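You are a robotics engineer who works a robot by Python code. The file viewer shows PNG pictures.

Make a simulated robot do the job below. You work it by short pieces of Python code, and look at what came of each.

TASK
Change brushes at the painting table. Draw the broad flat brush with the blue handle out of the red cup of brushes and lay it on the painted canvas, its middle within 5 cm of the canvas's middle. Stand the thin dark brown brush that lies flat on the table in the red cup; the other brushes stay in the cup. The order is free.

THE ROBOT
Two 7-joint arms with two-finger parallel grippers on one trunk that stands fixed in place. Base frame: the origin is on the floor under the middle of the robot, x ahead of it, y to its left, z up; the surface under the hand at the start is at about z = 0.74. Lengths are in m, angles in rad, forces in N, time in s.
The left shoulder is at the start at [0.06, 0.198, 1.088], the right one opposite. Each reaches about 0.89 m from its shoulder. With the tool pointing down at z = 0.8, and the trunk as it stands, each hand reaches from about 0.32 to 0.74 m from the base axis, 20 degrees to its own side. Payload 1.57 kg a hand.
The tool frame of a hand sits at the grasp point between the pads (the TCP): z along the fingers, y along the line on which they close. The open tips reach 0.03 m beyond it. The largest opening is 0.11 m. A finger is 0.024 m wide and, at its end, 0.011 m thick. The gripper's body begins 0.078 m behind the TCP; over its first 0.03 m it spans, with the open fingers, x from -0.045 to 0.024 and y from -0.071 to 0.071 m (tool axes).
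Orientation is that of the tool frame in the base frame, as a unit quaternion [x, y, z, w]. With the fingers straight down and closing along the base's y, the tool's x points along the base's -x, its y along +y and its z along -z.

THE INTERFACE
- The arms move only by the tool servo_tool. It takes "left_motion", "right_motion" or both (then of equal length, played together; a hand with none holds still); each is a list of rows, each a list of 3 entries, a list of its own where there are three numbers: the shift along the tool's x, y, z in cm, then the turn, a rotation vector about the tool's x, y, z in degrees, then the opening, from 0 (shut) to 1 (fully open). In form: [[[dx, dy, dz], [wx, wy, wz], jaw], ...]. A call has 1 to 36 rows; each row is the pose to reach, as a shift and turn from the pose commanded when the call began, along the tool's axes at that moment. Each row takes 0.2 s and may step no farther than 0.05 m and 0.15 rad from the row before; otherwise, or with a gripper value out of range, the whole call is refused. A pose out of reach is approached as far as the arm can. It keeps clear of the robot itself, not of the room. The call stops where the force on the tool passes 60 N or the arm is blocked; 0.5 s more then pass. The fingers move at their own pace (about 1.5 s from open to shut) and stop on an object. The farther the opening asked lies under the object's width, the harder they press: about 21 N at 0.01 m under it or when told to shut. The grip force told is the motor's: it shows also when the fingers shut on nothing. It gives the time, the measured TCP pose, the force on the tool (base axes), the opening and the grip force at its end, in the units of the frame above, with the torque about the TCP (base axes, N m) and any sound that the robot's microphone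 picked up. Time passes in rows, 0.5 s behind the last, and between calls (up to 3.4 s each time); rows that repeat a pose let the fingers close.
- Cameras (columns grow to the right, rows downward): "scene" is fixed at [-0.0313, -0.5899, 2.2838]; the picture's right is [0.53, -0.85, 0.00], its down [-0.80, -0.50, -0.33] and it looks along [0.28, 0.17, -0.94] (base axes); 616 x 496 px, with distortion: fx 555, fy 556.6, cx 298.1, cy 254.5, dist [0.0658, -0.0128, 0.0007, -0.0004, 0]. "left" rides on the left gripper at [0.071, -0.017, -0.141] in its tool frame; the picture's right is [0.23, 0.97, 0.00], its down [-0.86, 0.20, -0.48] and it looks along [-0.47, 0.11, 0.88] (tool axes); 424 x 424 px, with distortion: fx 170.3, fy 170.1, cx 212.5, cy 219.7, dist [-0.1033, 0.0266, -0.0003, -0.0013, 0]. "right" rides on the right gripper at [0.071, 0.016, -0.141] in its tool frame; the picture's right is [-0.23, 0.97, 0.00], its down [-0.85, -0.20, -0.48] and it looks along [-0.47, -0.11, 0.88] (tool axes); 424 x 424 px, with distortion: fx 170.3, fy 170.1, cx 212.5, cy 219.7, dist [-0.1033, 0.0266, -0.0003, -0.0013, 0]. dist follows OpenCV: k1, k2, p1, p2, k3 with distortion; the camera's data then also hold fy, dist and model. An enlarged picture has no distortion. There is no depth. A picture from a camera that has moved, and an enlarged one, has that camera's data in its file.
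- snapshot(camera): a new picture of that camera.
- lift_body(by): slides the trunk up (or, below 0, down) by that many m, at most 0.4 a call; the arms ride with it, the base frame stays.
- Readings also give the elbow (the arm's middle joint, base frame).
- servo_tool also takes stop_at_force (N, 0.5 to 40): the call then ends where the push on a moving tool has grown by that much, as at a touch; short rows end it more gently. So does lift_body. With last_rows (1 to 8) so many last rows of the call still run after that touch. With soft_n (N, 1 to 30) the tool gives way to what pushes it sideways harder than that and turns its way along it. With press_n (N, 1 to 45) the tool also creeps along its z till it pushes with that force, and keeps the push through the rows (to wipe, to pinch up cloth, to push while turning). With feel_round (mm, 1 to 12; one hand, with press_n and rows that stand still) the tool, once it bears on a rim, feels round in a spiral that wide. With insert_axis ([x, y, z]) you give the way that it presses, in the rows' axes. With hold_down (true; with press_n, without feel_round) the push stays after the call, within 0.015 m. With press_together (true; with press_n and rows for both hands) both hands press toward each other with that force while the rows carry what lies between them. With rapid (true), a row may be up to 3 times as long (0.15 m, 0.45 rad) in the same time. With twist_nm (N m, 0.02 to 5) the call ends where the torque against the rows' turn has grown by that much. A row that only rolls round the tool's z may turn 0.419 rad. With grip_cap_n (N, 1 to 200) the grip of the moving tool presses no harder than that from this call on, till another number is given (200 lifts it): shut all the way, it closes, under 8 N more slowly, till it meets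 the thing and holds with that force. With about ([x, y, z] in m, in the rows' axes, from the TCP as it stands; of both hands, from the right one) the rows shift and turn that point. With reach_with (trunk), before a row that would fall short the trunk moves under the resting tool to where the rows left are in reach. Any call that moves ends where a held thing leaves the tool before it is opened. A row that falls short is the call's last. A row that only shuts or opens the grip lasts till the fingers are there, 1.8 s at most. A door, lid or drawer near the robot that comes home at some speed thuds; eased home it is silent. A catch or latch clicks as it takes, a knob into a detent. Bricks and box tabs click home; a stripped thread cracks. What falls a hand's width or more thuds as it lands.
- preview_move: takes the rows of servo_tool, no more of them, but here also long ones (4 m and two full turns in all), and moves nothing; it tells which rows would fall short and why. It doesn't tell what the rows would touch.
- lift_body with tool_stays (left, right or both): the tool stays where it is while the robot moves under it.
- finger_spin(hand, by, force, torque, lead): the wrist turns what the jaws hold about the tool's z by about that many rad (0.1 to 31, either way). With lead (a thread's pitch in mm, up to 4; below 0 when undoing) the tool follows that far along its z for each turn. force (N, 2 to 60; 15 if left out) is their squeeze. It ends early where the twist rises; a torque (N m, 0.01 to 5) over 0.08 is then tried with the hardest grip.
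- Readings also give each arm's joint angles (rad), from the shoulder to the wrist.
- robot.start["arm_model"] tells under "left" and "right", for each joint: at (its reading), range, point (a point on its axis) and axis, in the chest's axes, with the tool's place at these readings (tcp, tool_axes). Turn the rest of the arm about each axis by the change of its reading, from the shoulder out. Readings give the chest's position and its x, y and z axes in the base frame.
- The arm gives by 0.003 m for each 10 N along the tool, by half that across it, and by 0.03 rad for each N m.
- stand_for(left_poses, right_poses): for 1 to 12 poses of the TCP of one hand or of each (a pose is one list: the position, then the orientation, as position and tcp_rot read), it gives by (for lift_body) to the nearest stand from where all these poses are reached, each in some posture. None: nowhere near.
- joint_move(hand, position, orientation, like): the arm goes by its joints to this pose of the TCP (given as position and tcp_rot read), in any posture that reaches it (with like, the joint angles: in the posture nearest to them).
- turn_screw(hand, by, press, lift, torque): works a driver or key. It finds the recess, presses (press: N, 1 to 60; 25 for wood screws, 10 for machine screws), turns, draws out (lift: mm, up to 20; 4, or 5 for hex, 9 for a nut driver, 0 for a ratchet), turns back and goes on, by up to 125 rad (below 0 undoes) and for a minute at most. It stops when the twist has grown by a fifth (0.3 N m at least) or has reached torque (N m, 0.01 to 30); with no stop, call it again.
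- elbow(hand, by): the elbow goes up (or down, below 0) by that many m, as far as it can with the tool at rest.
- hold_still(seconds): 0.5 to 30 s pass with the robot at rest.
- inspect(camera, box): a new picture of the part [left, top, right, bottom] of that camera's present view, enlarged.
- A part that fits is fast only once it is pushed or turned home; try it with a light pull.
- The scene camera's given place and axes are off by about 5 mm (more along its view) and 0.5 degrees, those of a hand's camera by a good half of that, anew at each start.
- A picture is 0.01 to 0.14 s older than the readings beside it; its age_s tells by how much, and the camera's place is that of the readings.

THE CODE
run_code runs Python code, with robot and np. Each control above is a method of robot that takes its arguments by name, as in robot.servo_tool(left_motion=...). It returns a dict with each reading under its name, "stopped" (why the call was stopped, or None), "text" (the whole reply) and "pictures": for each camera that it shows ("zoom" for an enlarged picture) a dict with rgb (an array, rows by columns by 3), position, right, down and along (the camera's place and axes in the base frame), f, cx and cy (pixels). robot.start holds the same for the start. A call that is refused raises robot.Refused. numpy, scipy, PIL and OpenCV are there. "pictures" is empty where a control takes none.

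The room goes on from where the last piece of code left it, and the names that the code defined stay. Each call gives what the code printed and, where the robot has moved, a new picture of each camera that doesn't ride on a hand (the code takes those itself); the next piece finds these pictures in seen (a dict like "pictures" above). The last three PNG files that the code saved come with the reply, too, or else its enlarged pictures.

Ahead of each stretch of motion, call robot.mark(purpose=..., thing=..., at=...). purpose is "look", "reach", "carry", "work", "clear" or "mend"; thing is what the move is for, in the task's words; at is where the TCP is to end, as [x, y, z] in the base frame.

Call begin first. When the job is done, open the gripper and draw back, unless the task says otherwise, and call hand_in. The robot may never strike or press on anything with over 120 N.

Request:
begin()

```text
The code runs in /workdir/runs/start0.
time: 0.0
left_position: [0.5593, 0.3256, 1.0429]
left_tcp_rot: [0.0, 1.0, 0.001, 0.001]
left_ft_force: [0.3, 0.0, 1.1]
left_moment: [0.01, -0.01, 0.0]
left_width: 0.1099
left_gripper_force: 0.2
left_joint angles: [-0.253, 0.489, -0.518, 1.326, -0.112, 1.311, -0.18]
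left_elbow: [0.2316, 0.2642, 1.3373]
right_position: [0.3399, -0.3859, 1.1094]
right_tcp_rot: [0.0, 1.0, 0.0, -0.001]
right_ft_force: [0.4, 1.0, 0.2]
right_moment: [-0.01, 0.01, 0.01]
right_width: 0.1098
right_gripper_force: 0.1
right_joint angles: [0.948, -0.316, 0.504, 1.925, -0.166, 1.342, -0.428]
right_elbow: [0.0387, -0.2422, 1.3931]
trunk travel left (down, up): [-0.536, 0.054]
chest position: [0.0025, -0.0012, 1.0873]
chest axes: [[1.0, 0.0004, -0.0013], [-0.0004, 1.0, 0.0001], [0.0013, -0.0001, 1.0]]
at 0 s; pictures: scene
```

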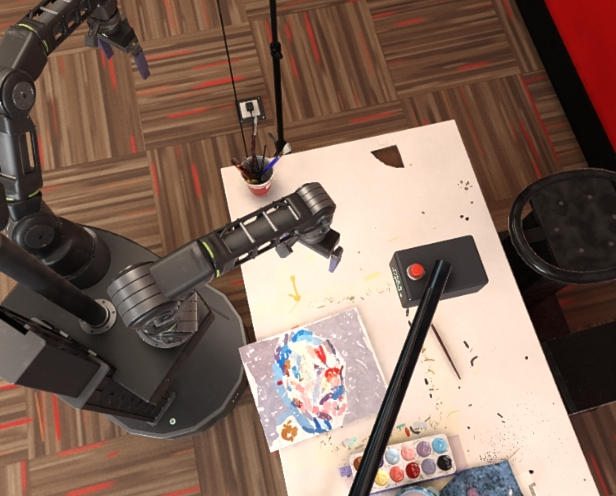

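```python
import numpy as np, cv2
from PIL import Image
print(robot.start.keys())
for k,v in robot.start.items():
    if k not in('pictures',): print(k, v)
p=robot.start['pictures']['scene']
print({k:v for k,v in p.items() if k!='rgb'})
r=robot.inspect(camera='scene', box=[215,120,315,210])
print(r['text'])
z=r['pictures']['zoom']; print({k:(v if k!='rgb' else v.shape) for k,v in z.items()})
Image.fromarray(z['rgb']).save('a.png'); zcup=z
for c in ('left','right'):
    r=robot.snapshot(camera=c)
    im=r['pictures'][c]; print({k:(v if k!='rgb' else v.shape) for k,v in im.items()})
    Image.fromarray(im['rgb']).resize((848,848),Image.LANCZOS).save(c+'.png')
    globals()['s0_'+c]=im
```

```text
dict_keys(['stopped', 'text', 'time', 'left_position', 'left_tcp_rot', 'left_ft_force', 'left_moment', 'left_width', 'left_gripper_force', 'left_joint angles', 'left_elbow', 'right_position', 'right_tcp_rot', 'right_ft_force', 'right_moment', 'right_width', 'right_gripper_force', 'right_joint angles', 'right_elbow', 'trunk travel left (down, up)', 'chest position', 'chest axes', 'pictures', 'arm_model'])
stopped None
text time: 0.0
left_position: [0.5593, 0.3256, 1.0429]
left_tcp_rot: [0.0, 1.0, 0.001, 0.001]
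left_ft_force: [0.3, 0.0, 1.1]
left_moment: [0.01, -0.01, 0.0]
left_width: 0.1099
left_gripper_force: 0.2
left_joint angles: [-0.253, 0.489, -0.518, 1.326, -0.112, 1.311, -0.18]
left_elbow: [0.2316, 0.2642, 1.3373]
right_position: [0.3399, -0.3859, 1.1094]
right_tcp_rot: [0.0, 1.0, 0.0, -0.001]
right_ft_force: [0.4, 1.0, 0.2]
right_moment: [-0.01, 0.01, 0.01]
right_width: 0.1098
right_gripper_force: 0.1
right_joint angles: [0.948, -0.316, 0.504, 1.925, -0.166, 1.342, -0.428]
right_elbow: [0.0387, -0.2422, 1.3931]
trunk travel left (down, up): [-0.536, 0.054]
chest position: [0.0025, -0.0012, 1.0873]
chest axes: [[1.0, 0.0004, -0.0013], [-0.0004, 1.0, 0.0001], [0.0013, -0.0001, 1.0]]
time 0.0
left_position [0.5593, 0.3256, 1.0429]
left_tcp_rot [0.0, 1.0, 0.001, 0.001]
left_ft_force [0.3, 0.0, 1.1]
left_moment [0.01, -0.01, 0.0]
left_width 0.1099
left_gripper_force 0.2
left_joint angles [-0.253, 0.489, -0.518, 1.326, -0.112, 1.311, -0.18]
left_elbow [0.2316, 0.2642, 1.3373]
right_position [0.3399, -0.3859, 1.1094]
right_tcp_rot [0.0, 1.0, 0.0, -0.001]
right_ft_force [0.4, 1.0, 0.2]
right_moment [-0.01, 0.01, 0.01]
right_width 0.1098
right_gripper_force 0.1
right_joint angles [0.948, -0.316, 0.504, 1.925, -0.166, 1.342, -0.428]
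right_elbow [0.0387, -0.2422, 1.3931]
trunk travel left (down, up) [-0.536, 0.054]
chest position [0.0025, -0.0012, 1.0873]
chest axes [[1.0, 0.0004, -0.0013], [-0.0004, 1.0, 0.0001], [0.0013, -0.0001, 1.0]]
arm_model {'left': {'at': [-0.25377, 0.48799, -0.51819, 1.3261, -0.1117, 1.31144, -0.17925], 'range': [[-2.25147, 2.25147], [-1.46608, 2.05949], [-2.56563, 2.56563], [0.03491, 2.56563], [-2.86234, 2.86234], [-1.41372, 1.41372], [-3.00197, 3.00197]], 'point': [[0.0588, 0.1435, -0.1503], [0.0586, 0.1985, 0.0003], [0.1004, 0.2163, 0.0808], [0.2293, 0.2624, 0.2512], [0.3396, 0.2865, 0.2585], [0.5563, 0.3258, 0.2006], [0.5565, 0.3258, 0.1306]], 'axis': [[-0.0012, 0.343, 0.9394], [0.2515, 0.9093, -0.3316], [-0.4527, -0.1924, -0.8707], [-0.2053, 0.9727, -0.1082], [-0.9516, -0.1725, 0.2546], [-0.1784, 0.984, -0.0003], [-0.002, 0.0, 1.0]], 'slides': [False, False, False, False, False, False, False], 'tcp': [0.5568, 0.3258, -0.0425], 'tool_axes': [[-1.0, -0.0001, -0.002], [-0.0001, 1.0, 0.0], [0.002, 0.0, -1.0]]}, 'right': {'at': [0.94824, -0.3166, 0.5044, 1.92457, -0.1665, 1.34251, -0.4283], 'range': [[-2.25147, 2.25147], [-1.46608, 2.05949], [-2.56563, 2.56563], [0.03491, 2.56563], [-2.86234, 2.86234], [-1.41372, 1.41372], [-3.00197, 3.00197]], 'point': [[0.0588, -0.1434, -0.1502], [0.0586, -0.1983, 0.0003], [0.0417, -0.2065, 0.0908], [0.0339, -0.2423, 0.3063], [0.1337, -0.2944, 0.3169], [0.3357, -0.3864, 0.2657], [0.3358, -0.3865, 0.1957]], 'axis': [[0.0013, 0.3428, -0.9394], [0.8121, 0.5478, 0.201], [-0.1828, -0.0883, 0.9792], [0.4431, 0.8817, 0.1622], [0.8866, -0.4042, -0.2248], [0.415, 0.9098, 0.0006], [0.0017, -0.0001, -1.0]], 'slides': [False, False, False, False, False, False, False], 'tcp': [0.3361, -0.3865, 0.0227], 'tool_axes': [[-1.0, -0.0004, -0.0017], [-0.0004,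 1.0, -0.0001], [0.0017, -0.0001, -1.0]]}}
{'position': array([-0.0313, -0.5899,  2.2838]), 'right': array([ 0.5309, -0.8475,  0.    ]), 'down': array([-0.8003, -0.5013, -0.329 ]), 'along': array([ 0.2788,  0.1746, -0.9443]), 'f': 555.0, 'cx': 298.1, 'cy': 254.5, 'fy': 556.6, 'dist': array([ 0.0658, -0.0128,  0.0007, -0.0004,  0.    ]), 'model': 'radial', 'age_s': 0.109}
5.60 times; it has an f, cx and cy of its own
{'position': array([-0.0313, -0.5899,  2.2838]), 'right': array([ 0.5309, -0.8475,  0.    ]), 'down': array([-0.8003, -0.5013, -0.329 ]), 'along': array([ 0.2788,  0.1746, -0.9443]), 'f': 3110.0, 'cx': 492.9, 'cy': 748.8, 'age_s': 0.109, 'rgb': (500, 616, 3)}
{'position': array([0.4877, 0.3101, 1.184 ]), 'right': array([-2.287e-01,  9.735e-01, -5.000e-04]), 'down': array([0.8543, 0.201 , 0.4793]), 'along': array([ 0.4667,  0.1093, -0.8776]), 'f': 170.3, 'cx': 212.5, 'cy': 219.7, 'fy': 170.1, 'dist': array([-0.1033,  0.0266, -0.0003, -0.0013,  0.    ]), 'model': 'radial', 'age_s': 0.118, 'rgb': (424, 424, 3)}
{'position': array([ 0.2685, -0.3717,  1.2486]), 'right': array([2.263e-01, 9.740e-01, 5.000e-04]), 'down': array([ 0.8552, -0.199 ,  0.4786]), 'along': array([ 0.4662, -0.108 , -0.878 ]), 'f': 170.3, 'cx': 212.5, 'cy': 219.7, 'fy': 170.1, 'dist': array([-0.1033,  0.0266, -0.0003, -0.0013,  0.    ]), 'model': 'radial', 'age_s': 0.107, 'rgb': (424, 424, 3)}
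at 0 s; pictures: a.png, left.png, right.png
```

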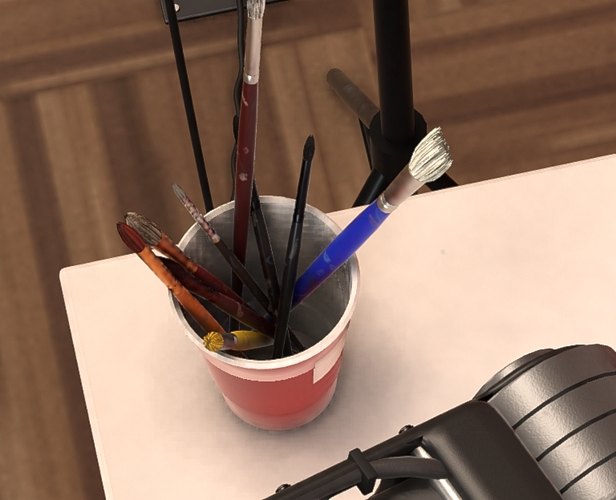

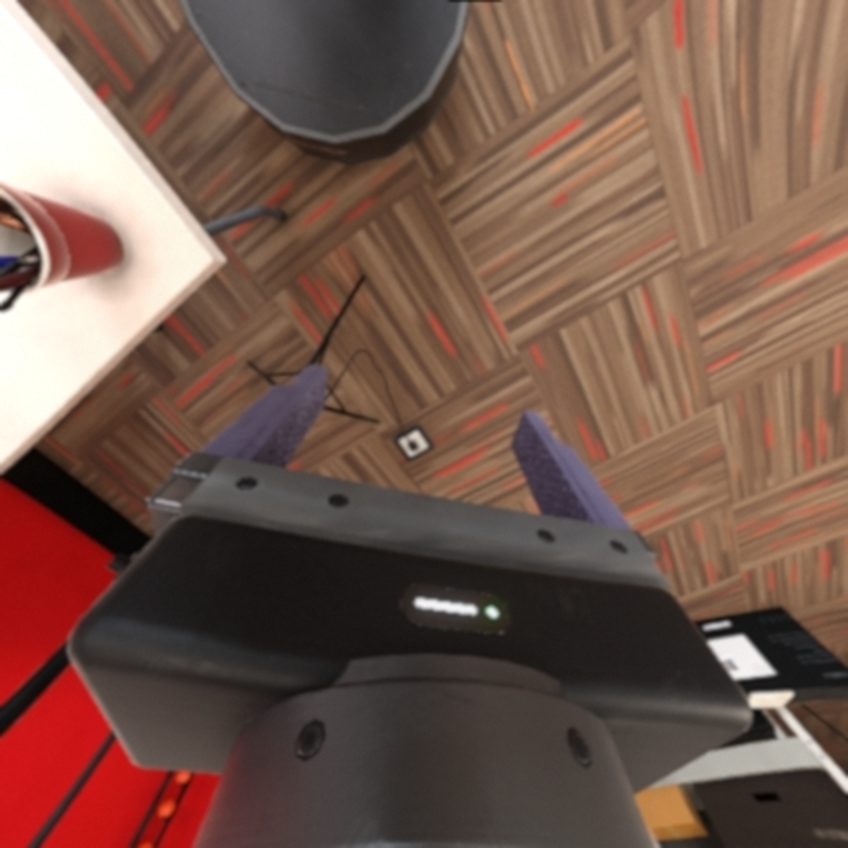

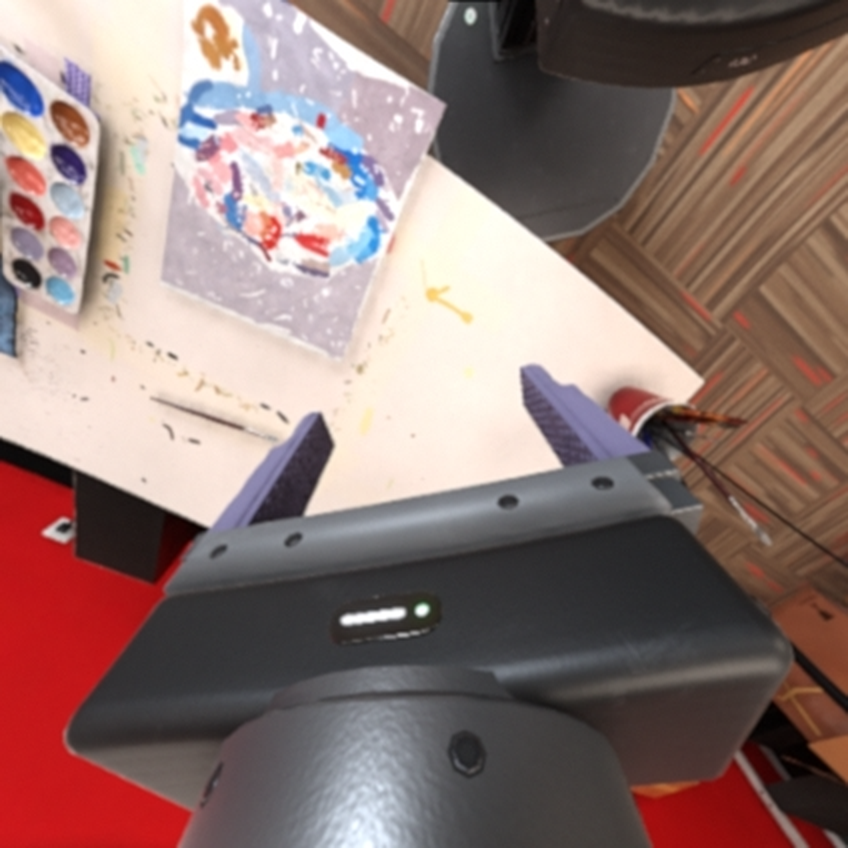

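```python
from scipy.spatial.transform import Rotation as Rot
def ray(im,u,v):
    if 'dist' in im and im.get('dist') is not None:
        K=np.array([[im['f'],0,im['cx']],[0,im.get('fy',im['f']),im['cy']],[0,0,1.]])
        x,y=cv2.undistortPointsIter(np.array([[[u,v]]],float),K,np.array(im['dist'],float),None,None,(3,100,1e-9))[0,0]
    else:
        x=(u-im['cx'])/im['f']; y=(v-im['cy'])/im.get('fy',im['f'])
    d=np.array(im['along'])+x*np.array(im['right'])+y*np.array(im['down'])
    return np.array(im['position'],float), d/np.linalg.norm(d)
def onz(im,u,v,z):
    o,d=ray(im,u,v); return o+d*(z-o[2])/d[2]
def proj(im,P):
    P=np.atleast_2d(P)-np.array(im['position'])
    c=np.stack([P@im['right'],P@im['down'],P@im['along']],1)
    x=c[:,0]/c[:,2]; y=c[:,1]/c[:,2]
    if im.get('dist') is not None:
        k1,k2,p1,p2,k3=im['dist']; r2=x*x+y*y; s=1+k1*r2+k2*r2**2+k3*r2**3
        x,y=x*s+2*p1*x*y+p2*(r2+2*x*x), y*s+p1*(r2+2*y*y)+2*p2*x*y
    return np.stack([im['cx']+im['f']*x, im['cy']+im.get('fy',im['f'])*y],1)
def tri(obs):
    A=np.zeros((3,3));b=np.zeros(3);R=[ray(*o) for o in obs]
    for o,d in R:
        M=np.eye(3)-np.outer(d,d);A+=M;b+=M@o
    P=np.linalg.solve(A,b)
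    return P,[round(float(np.linalg.norm(np.cross(P-o,d))),4) for o,d in R]
def zoom(cam,box,name=None):
    z=robot.inspect(camera=cam,box=box)['pictures']['zoom']
    if name: Image.fromarray(z['rgb']).save(name)
    return z
np.set_printoptions(precision=4,suppress=True)
sc=robot.start['pictures']['scene']
zthin=zoom('scene',[390,295,490,390],'a.png')
zcan=zoom('scene',[225,295,405,460],'b.png')
zr_thin=zoom('right',[60,170,170,250],'c.png')
for n,(u,v) in dict(c1=(240,349),c2=(357,308),c3=(271,451),thin_end=(459,377),tabcorner=(221,168),t2=(454,121),cupbase=(260,188),t3=(600,496),t4=(288,496)).items(): print(n,onz(sc,u,v,0.74))
```

```text
c1 [ 0.1045 -0.3148  0.74  ]
c2 [ 0.3773 -0.5319  0.74  ]
c3 [-0.0706 -0.5314  0.74  ]
thin_end [ 0.359 -0.861  0.74 ]
tabcorner [0.5378 0.049  0.74  ]
t2 [ 1.0691 -0.487   0.74  ]
cupbase [ 0.5451 -0.0909  0.74  ]
t3 [ 0.2855 -1.2821  0.74  ]
t4 [-0.136  -0.6255  0.74  ]
at 0 s; pictures: a.png, b.png, c.png
```

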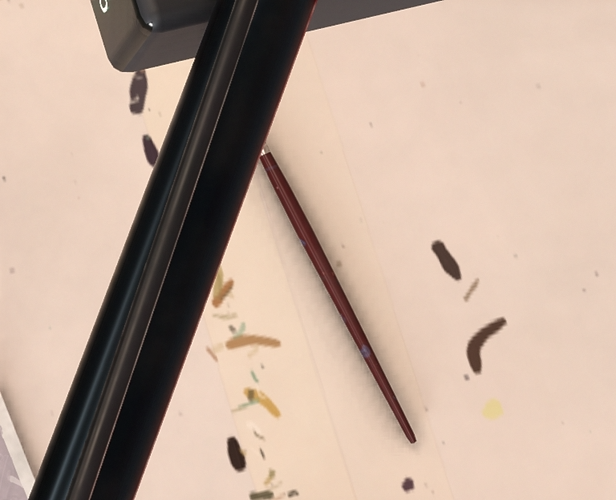

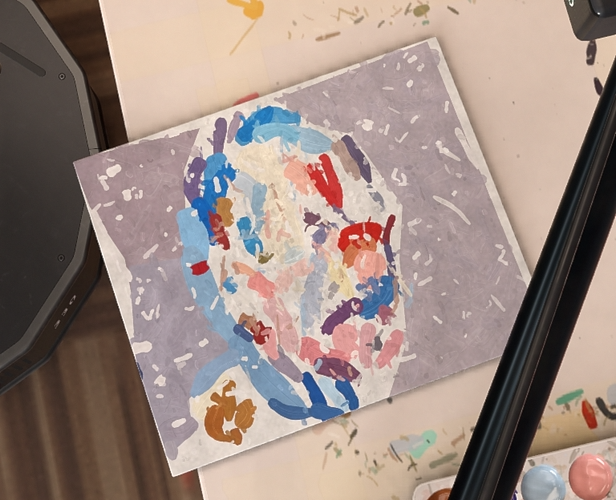

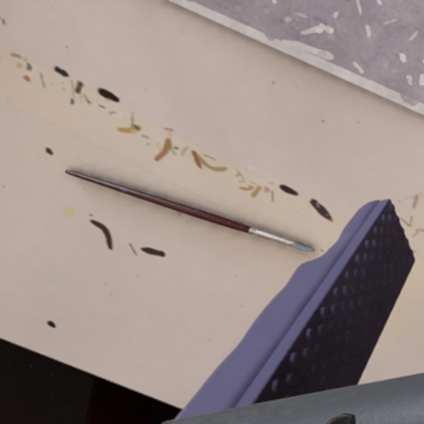

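```python
zbox=zoom('scene',[370,215,510,325],'a.png')
zl_boom=zoom('left',[0,280,144,424],'b.png')
Image.fromarray(sc['rgb']).resize((1232,992),Image.LANCZOS).save('c.png')
for z in (0.74,0.9,1.1,1.3,1.5,1.7):
    P=onz(sc,440,270,z); Q=onz(sc,360,490,z)
    print(z,P,proj(s0_right,P),proj(s0_left,P),Q,proj(s0_right,Q),proj(s0_left,Q))
print(tri([(zthin,413,442),(zr_thin,66,172)]))
print(tri([(zthin,265,153),(zr_thin,250,230)]))
print(tri([(zcan,436,37),(s0_right,343/2,360/2)]))
print(tri([(zcan,73,161),(s0_right,446/2,104/2)]))
```

```text
0.74 [ 0.6032 -0.6791  0.74  ] [[153.3293 247.1183]] [[-1022.5169  -170.4245]] [-0.0271 -0.773   0.74  ] [[ 3.8234 30.683 ]] [[-3.9354e+08 -3.6532e+08]]
0.9 [ 0.5374 -0.6699  0.9   ] [[130.4747 263.3252]] [[-33534.3333  -9928.3997]] [-0.0275 -0.754   0.9   ] [[-366.7701 -232.1684]] [[605124.479  520340.4958]]
1.1 [ 0.4552 -0.6583  1.1   ] [[ 63.6941 310.7864]] [[15820315.0705  4437740.8677]] [-0.0281 -0.7303  1.1   ] [[-3703379.5384 -2250561.7509]] [[3629.3048 2853.2783]]
1.3 [ 0.373  -0.6468  1.3   ] [[-200342.8133  138599.3306]] [[2649.5789  850.8114]] [-0.0286 -0.7066  1.3   ] [[1109.6012  591.    ]] [[606.3634 486.4267]]
1.5 [ 0.2908 -0.6352  1.5   ] [[430.3514  53.0244]] [[517.6841 291.692 ]] [-0.0292 -0.6829  1.5   ] [[387.5635 253.841 ]] [[419.9164 339.4366]]
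1.7 [ 0.2086 -0.6236  1.7   ] [[316.4528 133.2525]] [[401.197  259.5468]] [-0.0297 -0.6591  1.7   ] [[324.3864 213.8088]] [[371.6578 294.7834]]
(array([ 0.3556, -0.8663,  0.7406]), [0.0005, 0.0005])
(array([ 0.4487, -0.7315,  0.7403]), [0.0003, 0.0003])
(array([ 0.3806, -0.5289,  0.7273]), [0.0019, 0.0019])
(array([ 0.1058, -0.3073,  0.7313]), [0.0, 0.0])
at 0 s; pictures: a.png, b.png, c.png
```

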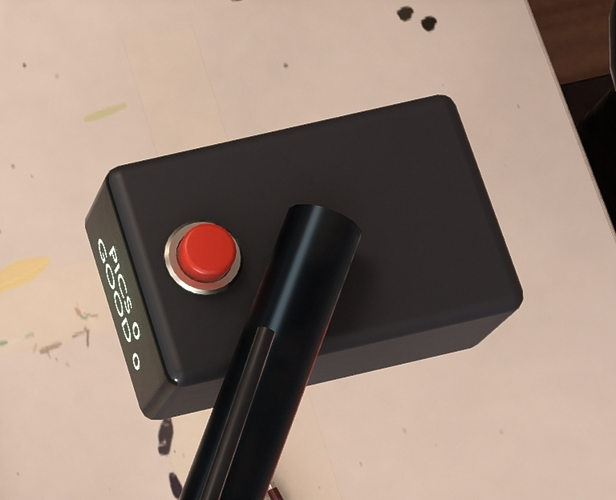

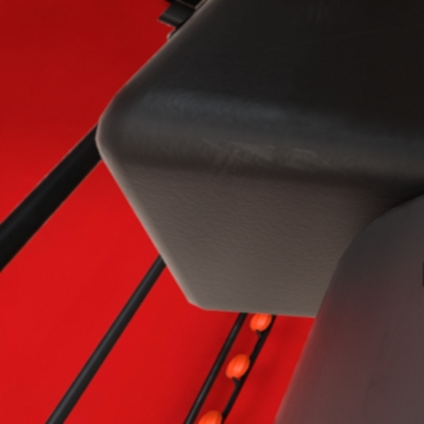

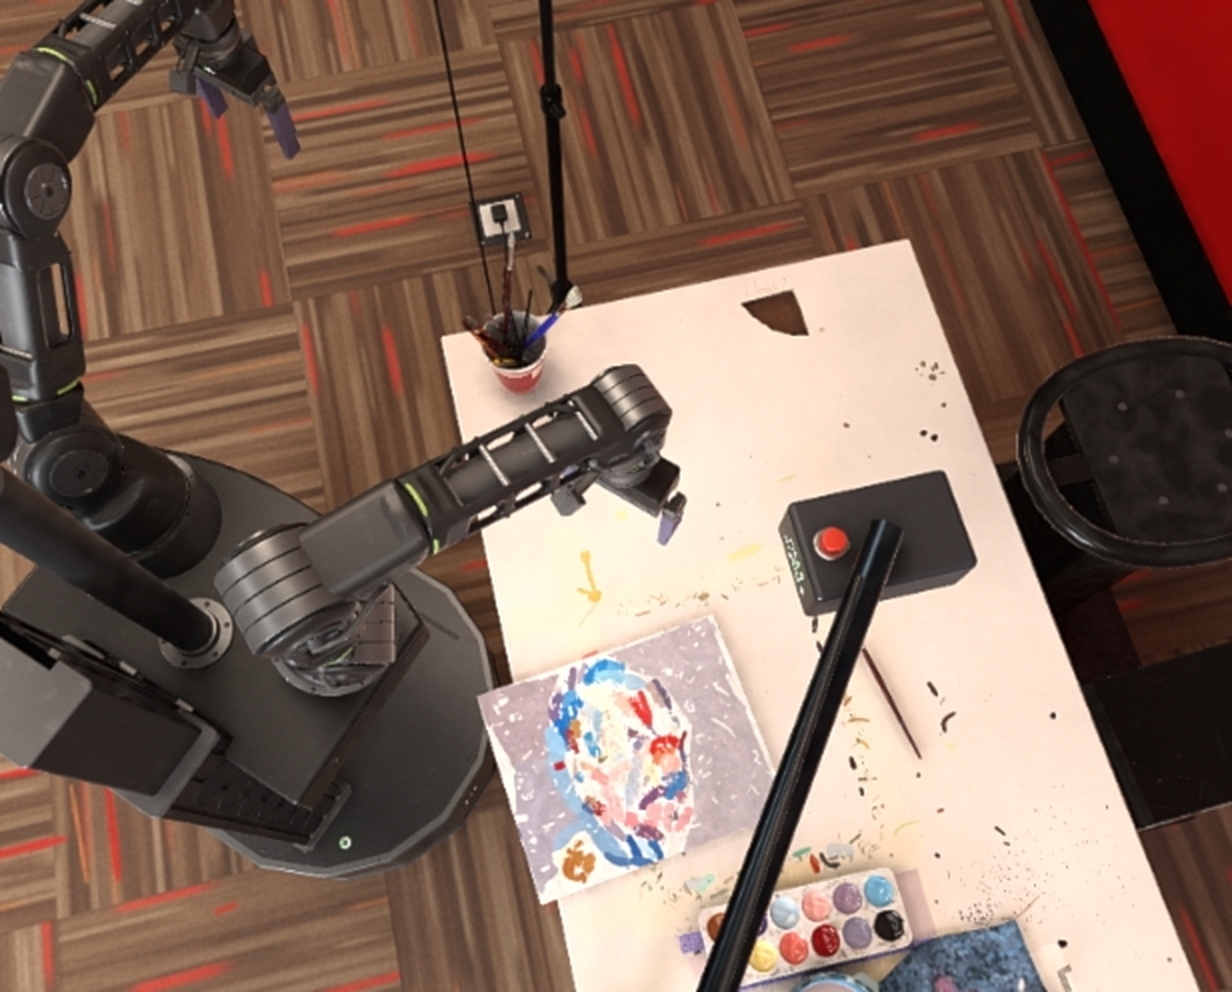

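```python
zl_cup=zoom('left',[0,85,80,165],'a.png')
zr_cup=zoom('right',[295,180,395,280],'b.png')
for n in 'ab':
    Image.open(n+'.png').resize((848,848),Image.LANCZOS).save(n+'.png')
Image.fromarray(zcup['rgb']).resize((1232,1000),Image.LANCZOS).save('c.png')
```

```text
at 0 s; pictures: a.png, b.png, c.png
```

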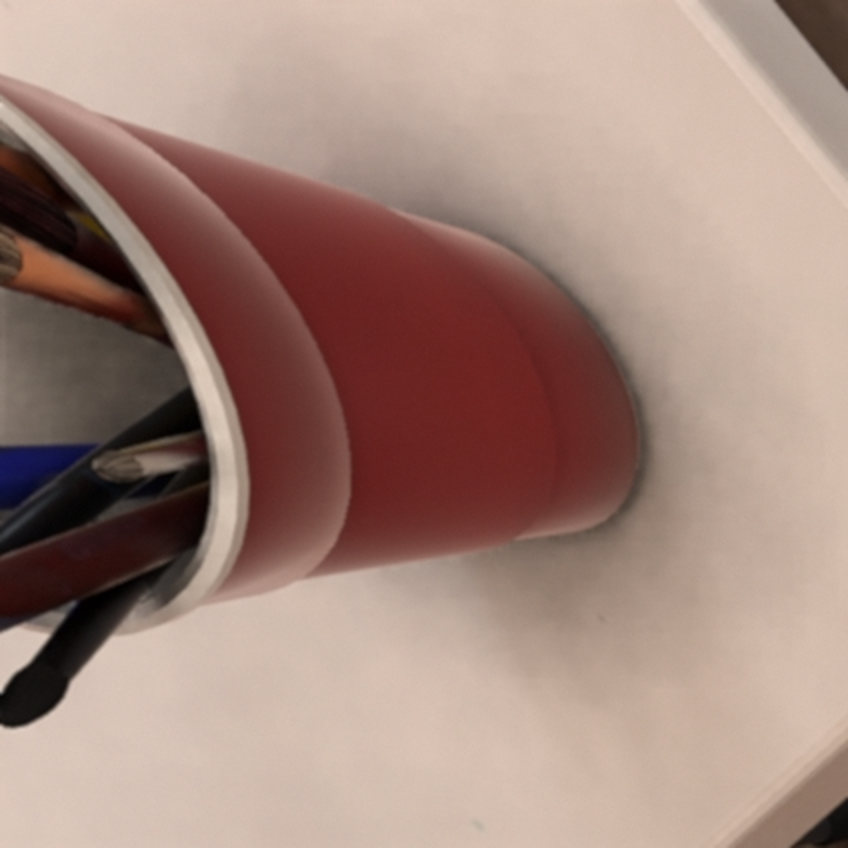

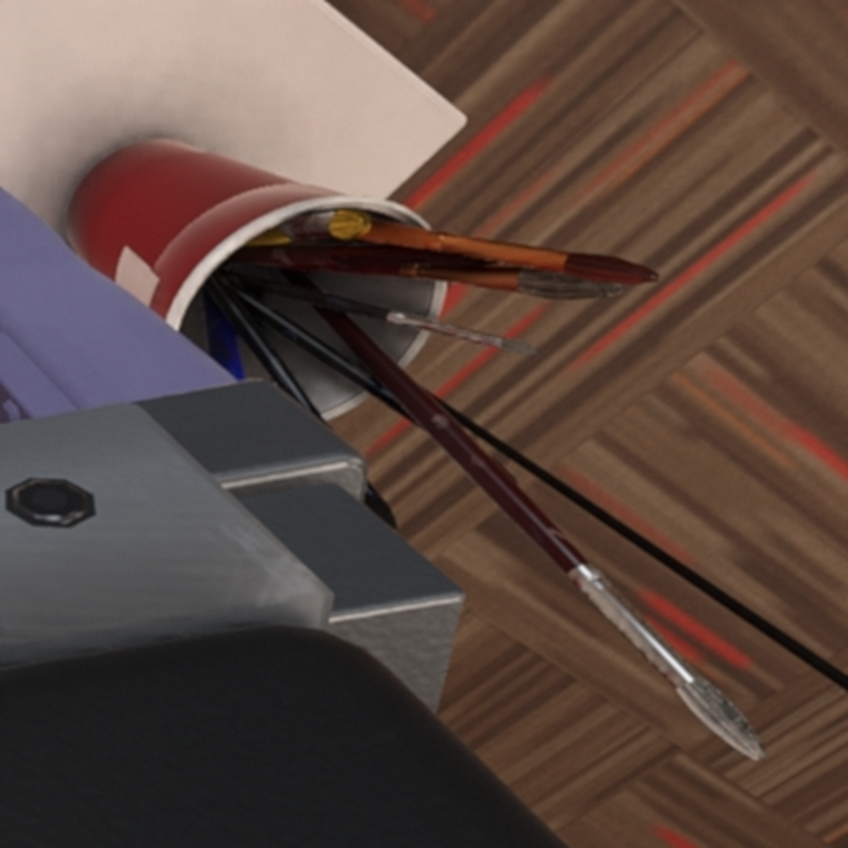

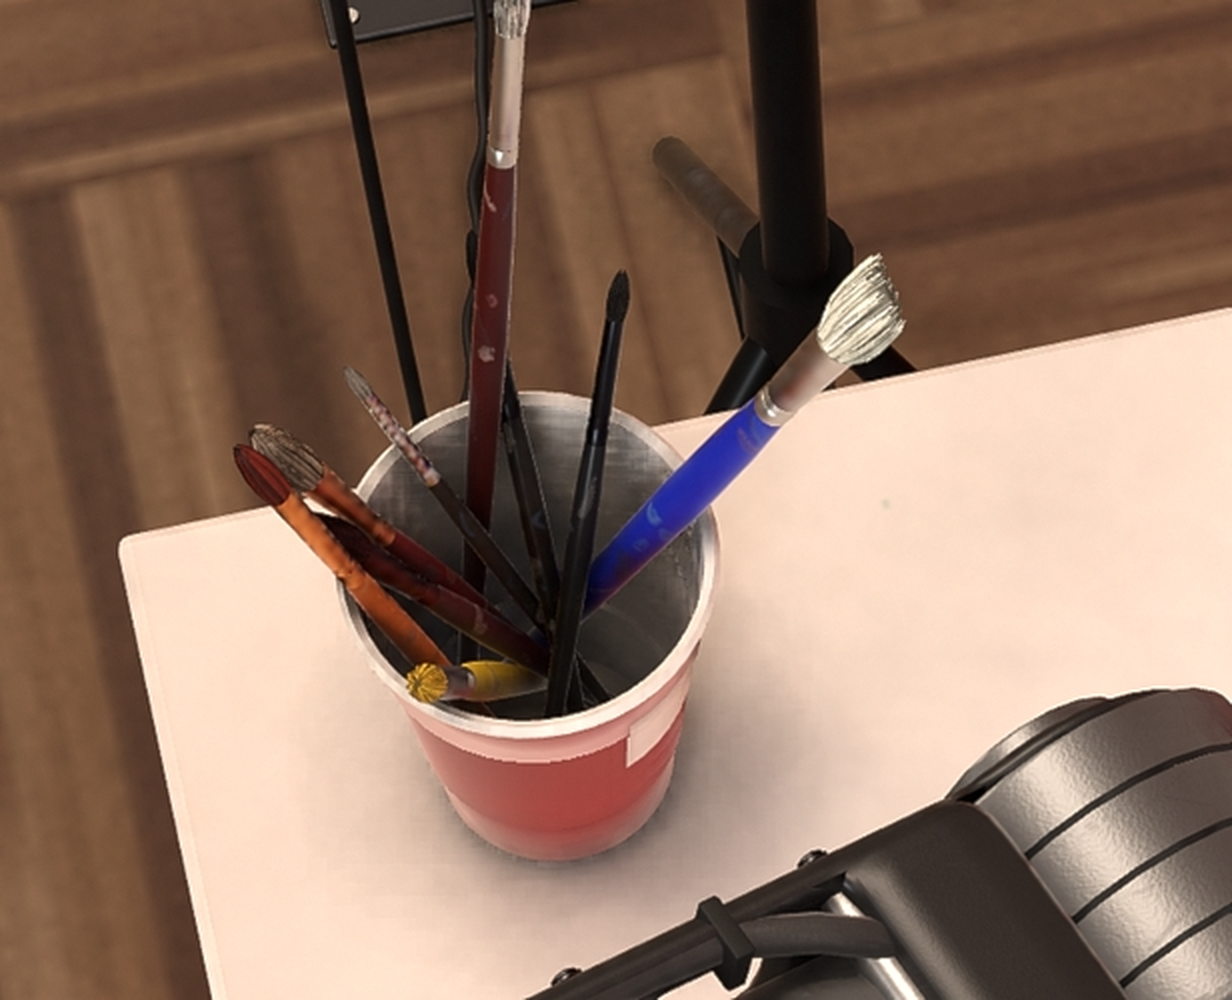

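```python
from scipy.optimize import least_squares
S=lambda u,v:(zcup,u/2,v/2); L=lambda u,v:(zl_cup,u/2,v/2); R=lambda u,v:(zr_cup,u/2,v/2)
print('table corner',tri([S(119,538),R(467,120),(s0_left,225/2,260/2)]))
print('long ferrule',tri([S(502,165),R(580,570)]))
print('orange tip',tri([S(236,446),R(657,276)]))
print('orange ferr',tri([S(283,498),R(567,264)]))
print('small tip',tri([S(347,368),R(537,352),L(95,465)]))
print('small ferr',tri([S(432,480),R(390,317)]))
print('yellow',tri([S(425,683),R(352,224)]))
print('black tip',tri([S(622,270),L(2,718)]))
rim=[S(720,555),S(700,635),S(640,705),S(540,738),S(440,720),S(370,665),S(337,590),S(380,460),S(440,410),S(550,392),S(650,428),
 L(0,95),L(100,195),L(180,300),L(232,400),L(248,490),L(230,570),L(160,625),R(167,315),R(205,258),R(270,212),R(350,196),R(420,220),R(446,300),R(420,355),R(340,412)]
def res(p): return [np.linalg.norm(onz(*o,p[2])[:2]-p[:2])-p[3] for o in rim]
f=least_squares(res,[0.55,-0.08,0.86,0.048]); print(f.x,np.array(f.fun))
base=[S(560,861),S(480,835),S(640,830),L(638,440),L(590,315),L(600,520),R(68,220),R(100,165),R(150,140)]
f2=least_squares(lambda p:[np.linalg.norm(onz(*o,0.738)[:2]-p[:2])-p[2] for o in base],[0.55,-0.08,0.03]); print(f2.x,f2.fun)
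def plane(a,b):
    o,d1=ray(*a);_,d2=ray(*b);n=np.cross(d1,d2);n/=np.linalg.norm(n);return n,n@o
n2,c2=plane(L(0,478),L(60,474))
n3,c3=plane(R(215,315),R(232,375))
for nm,o in dict(low=S(600,580),rim=S(690,490),ferr=S(768,410),bris=S(840,340),tip=S(890,285)).items():
    p,d=ray(*o); print(nm,p+d*(c2-n2@p)/(n2@d), p+d*(c3-n3@p)/(n3@d))
```

```text
table corner (array([0.5448, 0.0601, 0.7175]), [0.0013, 0.0044, 0.004])
long ferrule (array([ 0.5989, -0.0562,  0.9403]), [0.0018, 0.0018])
orange tip (array([ 0.5096, -0.0334,  0.9143]), [0.0015, 0.0015])
orange ferr (array([ 0.5108, -0.0448,  0.897 ]), [0.0018, 0.0018])
small tip (array([ 0.5581, -0.0302,  0.8784]), [0.0022, 0.0015, 0.0008])
small ferr (array([ 0.5571, -0.0536,  0.8425]), [0.0021, 0.0021])
yellow (array([ 0.4964, -0.0945,  0.8716]), [0.0018, 0.0018])
black tip (array([ 0.6147, -0.072 ,  0.8728]), [0.0045, 0.0045])
[ 0.5489 -0.0886  0.8461  0.05  ] [-0.0018 -0.0013  0.0007  0.0015  0.0016  0.0014  0.0013 -0.0004  0.0001
 -0.0014 -0.002  -0.0015 -0.0019 -0.0009  0.0007  0.0011  0.0013  0.001
  0.0014  0.0007 -0.     -0.0021 -0.0026  0.0003  0.0023  0.0008]
[ 0.5494 -0.0884  0.0344] [ 0.0015  0.001   0.0003  0.0004  0.0005 -0.0005  0.0002 -0.0011 -0.0021]
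low [ 0.5708 -0.0917  0.8017] [ 0.5744 -0.0887  0.7929]
rim [ 0.5828 -0.1154  0.8559] [ 0.5772 -0.1197  0.8689]
ferr [ 0.5926 -0.1347  0.9011] [ 0.5802 -0.1438  0.9286]
bris [ 0.6011 -0.1517  0.939 ] [ 0.5813 -0.1654  0.9811]
tip [ 0.607  -0.1629  0.967 ] [ 0.5844 -0.178   1.0135]
at 0 s; pictures: none, as the robot has not moved
```

```python
img=cv2.resize(s0_right['rgb'],(848,848)).copy()
for zb,col in ((1.0,(255,255,0)),(1.1,(0,255,0)),(1.15,(0,255,255)),(1.2,(255,0,255))):
    C=np.array([onz(zbox,u,v,zb) for u,v in ((86,222),(148,420),(472,348))]); C=np.vstack([C,C[0]+C[2]-C[1]])
    print(zb,C.round(3).tolist(),proj(s0_right,C).round(0).tolist())
    pts=np.vstack([np.linspace(C[i],C[(i+1)%4],30) for i in range(4)])
    for q in proj(s0_right,pts):
        if abs(q).max()<2000: cv2.circle(img,(int(q[0]*2),int(q[1]*2)),2,col,-1)
Image.fromarray(img).save('a.png')
zf1=zoom('right',[95,185,185,275],'b.png'); zf2=zoom('right',[245,165,335,255],'c.png')
AM=robot.start['arm_model']['right']
def fk(q,chest=np.array([0.0025,0,1.0873])):
    Rm=np.eye(3);t=np.zeros(3);pts=[]
    for i in range(7):
        p=np.array(AM['point'][i]);a=np.array(AM['axis'][i]);a=a/np.linalg.norm(a)
        pts.append(Rm@p+t+chest)
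        Ri=Rot.from_rotvec(a*(q[i]-AM['at'][i])).as_matrix()
        t=t+Rm@(p-Ri@p);Rm=Rm@Ri
    return Rm@np.array(AM['tcp'])+t+chest, Rm@np.array(AM['tool_axes']).T, np.array(pts)
print(fk(AM['at']))
R0=Rot.from_quat(robot.start['right_tcp_rot']).as_matrix();P0=np.array(robot.start['right_position'])
for z,s in ((zf1,-1),(zf2,1)):
    print(proj(z,np.array([P0+R0@np.array([x,s*0.055,zz]) for zz in (0.03,0.0) for x in (-0.012,0,0.012)])).round(0).tolist())
```

```text
1.0 [[0.446, -0.553, 1.0], [0.366, -0.635, 1.0], [0.493, -0.763, 1.0], [0.573, -0.682, 1.0]] [[141.0, 255.0], [83.0, 229.0], [70.0, 285.0], [117.0, 303.0]]
1.1 [[0.409, -0.556, 1.1], [0.335, -0.631, 1.1], [0.452, -0.75, 1.1], [0.526, -0.674, 1.1]] [[102.0, 283.0], [19.0, 250.0], [17.0, 316.0], [82.0, 335.0]]
1.15 [[0.39, -0.557, 1.15], [0.32, -0.63, 1.15], [0.432, -0.743, 1.15], [0.502, -0.671, 1.15]] [[66.0, 309.0], [-66.0, 275.0], [-47.0, 352.0], [51.0, 363.0]]
1.2 [[0.371, -0.559, 1.2], [0.304, -0.628, 1.2], [0.412, -0.736, 1.2], [0.479, -0.667, 1.2]] [[-15.0, 365.0], [-704.0, 439.0], [-288.0, 485.0], [-17.0, 425.0]]
(array([ 0.3386, -0.3865,  1.11  ]), array([[-1.    , -0.0004,  0.0017],
       [-0.0004,  1.    , -0.0001],
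       [-0.0017, -0.0001, -1.    ]]), array([[ 0.0613, -0.1434,  0.9371],
       [ 0.0611, -0.1983,  1.0876],
       [ 0.0442, -0.2065,  1.1781],
       [ 0.0364, -0.2423,  1.3936],
       [ 0.1362, -0.2944,  1.4042],
       [ 0.3382, -0.3864,  1.353 ],
       [ 0.3383, -0.3865,  1.283 ]]))
[[358.0, 179.0], [342.0, 139.0], [325.0, 96.0], [329.0, 245.0], [309.0, 201.0], [288.0, 154.0]]
[[94.0, 185.0], [90.0, 140.0], [86.0, 93.0], [134.0, 241.0], [131.0, 190.0], [128.0, 136.0]]
at 0 s; pictures: a.png, b.png, c.png
```

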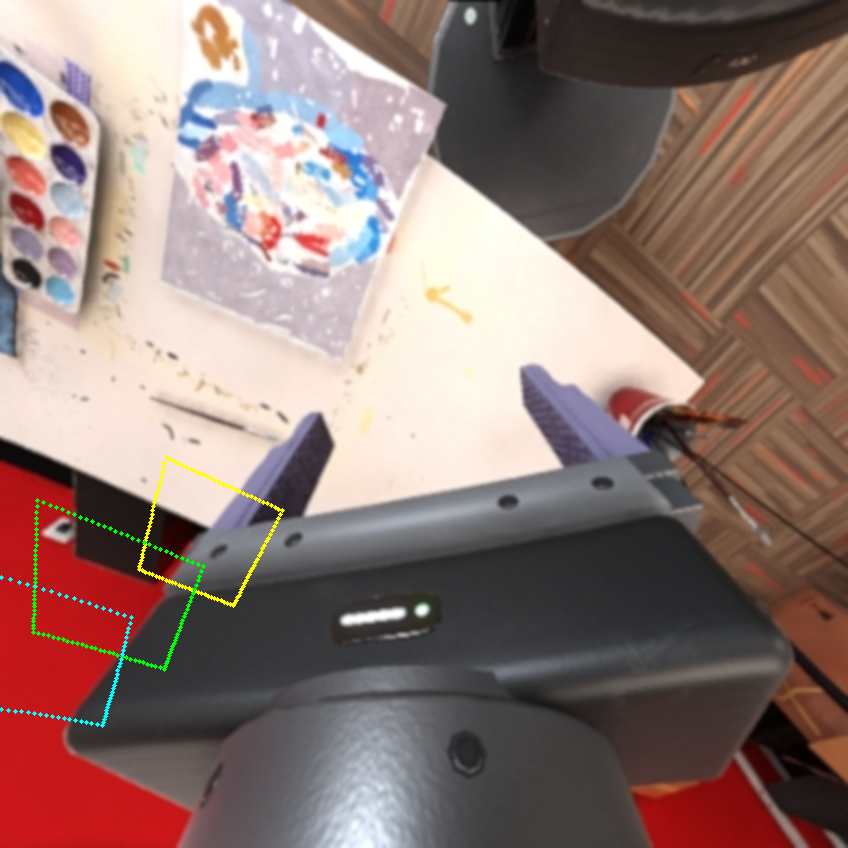

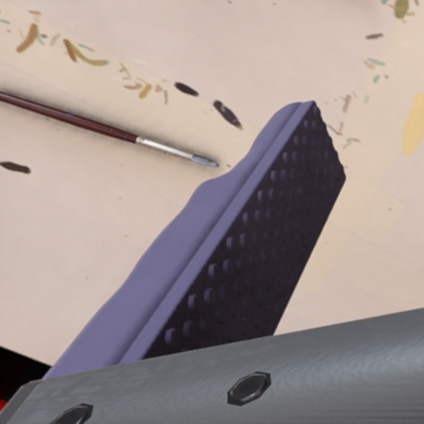

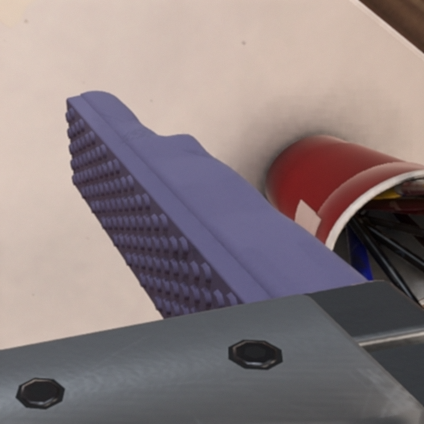

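```python
from scipy.spatial.transform import Slerp, RotationSpline
from scipy.interpolate import CubicSpline, PchipInterpolator
def unit(v): v=np.array(v,float); return v/np.linalg.norm(v)
def frame(z,xh):
    z=unit(z); y=unit(np.cross(z,xh)); return np.stack([np.cross(y,z),y,z],1)
def dirv(az,el):
    az,el=np.radians([az,el]); return np.array([np.cos(az)*np.cos(el),np.sin(az)*np.cos(el),np.sin(el)])
cur=dict(P=P0.copy(),R=R0.copy(),j=1.0,q=robot.start['right_joint angles'])
def path(wps,vp=0.042,vr=0.13,start=None,nmin=3):
    s=start or (cur['P'],cur['R'],cur['j']); W=[s]+list(wps)
    Ps=np.array([w[0] for w in W]); Rs=Rot.from_matrix(np.array([w[1] for w in W])); Js=np.array([w[2] for w in W])
    d=[max(np.linalg.norm(Ps[i+1]-Ps[i])/vp,(Rs[i].inv()*Rs[i+1]).magnitude()/vr,1e-3) for i in range(len(W)-1)]
    T=np.concatenate([[0],np.cumsum(d)])
    fp=PchipInterpolator(T,Ps); fr=Slerp(T,Rs)
    tt=np.linspace(0,T[-1],600); pp=fp(tt); rr=fr(tt)
    ds=np.maximum(np.linalg.norm(np.diff(pp,axis=0),axis=1)/vp,(rr[:-1].inv()*rr[1:]).magnitude()/vr)+1e-9
    Sx=np.concatenate([[0],np.cumsum(ds)])
    n=max(nmin,int(np.ceil(Sx[-1]+2)))
    w=np.minimum(1,np.minimum((np.arange(n)+1)/3,(n-np.arange(n))/3)); u=np.cumsum(w)/w.sum()*Sx[-1]
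    t=np.clip(np.interp(u,Sx,tt),0,T[-1])
    return [(fp(x),fr(x).as_matrix(),float(np.interp(x,T,Js))) for x in t]
def rows(poses):
    return [[(cur['R'].T@(P-cur['P'])*100).tolist(),np.degrees(Rot.from_matrix(cur['R'].T@Rm).as_rotvec()).tolist(),float(np.clip(j,0,1))] for P,Rm,j in poses]
log=[]
def show(r):
    print({k:r.get(k) for k in ('stopped','time','right_position','right_tcp_rot','right_ft_force','right_moment','right_width','right_gripper_force','right_joint angles','right_elbow','chest position')})
    for l in r['text'].split('\n'):
        if not l.startswith(('left_','right_','time','chest','trunk')): print('  >',l)
def go(poses,**kw):
    r=robot.servo_tool(right_motion=rows(poses),**kw); log.append(r); show(r)
    Pm=np.array(r['right_position']);Rm=Rot.from_quat(r['right_tcp_rot']).as_matrix()
    if r['stopped']: cur.update(P=Pm,R=Rm,j=poses[-1][2])
    else: cur.update(P=np.array(poses[-1][0]),R=poses[-1][1],j=poses[-1][2])
    cur.update(q=r['right_joint angles'],Pm=Pm,Rm=Rm)
    print('err mm',(Pm-poses[-1][0])*1000,'deg',np.degrees(Rot.from_matrix(Rm@poses[-1][1].T).as_rotvec()))
    return r
b=unit(np.array([0.607,-0.1629,0.967])-np.array([0.5708,-0.0917,0.8017]))
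G=np.array([0.590,-0.129,0.888])
Rg=frame(dirv(32,-8),-b); print(Rg,np.degrees(np.arcsin(-Rg[:,2]@b)))
Ppre=G-Rg[:,2]*0.095
pl=path([(Ppre,Rg,0.45)])
print(len(pl),Ppre)
pv=robot.preview_move(right_motion=rows(pl+path([(G-Rg[:,2]*0.021,Rg,0.45)],start=pl[-1])))
print(pv)
```

```text
[[-0.3388 -0.4242  0.8398]
 [ 0.3063  0.7942  0.5248]
 [-0.8896  0.435  -0.1392]] 9.39474016634763
14 [ 0.5102 -0.1789  0.9012]
{'stopped': None, 'text': 'every row is in reach', 'every row is in reach': '', 'pictures': {}}
at 0 s; pictures: scene
```

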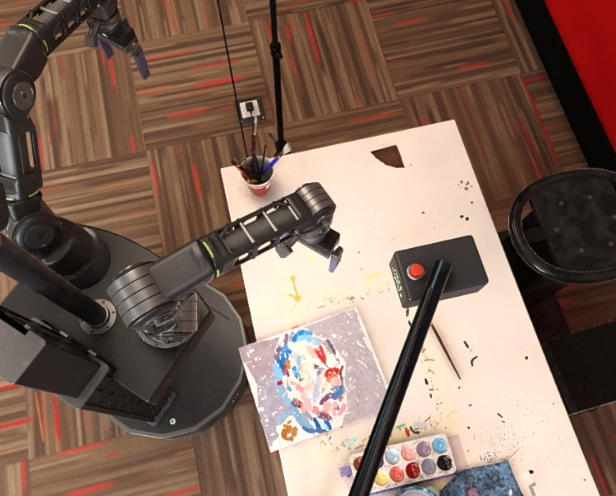

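```python
robot.mark(purpose='reach',thing='broad flat brush with the blue handle',at=(G-Rg[:,2]*0.021).round(3).tolist())
r=go(pl)
h1=robot.snapshot(camera='right')['pictures']['right']
Image.fromarray(h1['rgb']).resize((848,848),Image.LANCZOS).save('a.png')
c=proj(h1,G)[0]; print(c)
def boxat(c,w,h=None,W=424,H=424):
    h=h or w; l=int(np.clip(c[0]-w/2,0,W-w)); t=int(np.clip(c[1]-h/2,0,H-h)); return [l,t,l+w,t+h]
z1=zoom('right',boxat(c+[25,-15],140),'b.png'); Image.open('b.png').resize((848,848),Image.LANCZOS).save('b.png')
zs1=zoom('scene',[215,125,325,215],'c.png'); Image.open('c.png').resize((1232,1000),Image.LANCZOS).save('c.png'); print(zs1['rgb'].shape)
pose1=(cur['Pm'].copy(),cur['Rm'].copy())
```

```text
{'stopped': None, 'time': 3.8, 'right_position': [0.5088, -0.179, 0.9035], 'right_tcp_rot': [-0.037, 0.753, 0.319, 0.574], 'right_ft_force': [-0.7, 0.5, -0.6], 'right_moment': [-0.01, -0.01, -0.01], 'right_width': 0.0506, 'right_gripper_force': 0.1, 'right_joint angles': [0.506, 0.646, -0.052, 2.386, 2.072, 1.23, -2.878], 'right_elbow': [0.2447, -0.3731, 1.2601], 'chest position': [0.003, -0.0012, 1.0868]}
  > right joints allow a turn about the tool's z of: [6.283, -0.175]
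err mm [-1.4195 -0.1476  2.2786] deg [ 0.222   0.0035 -0.1504]
[212.8807 183.8318]
(500, 616, 3)
at 4 s; pictures: scene, a.png, b.png, c.png
```

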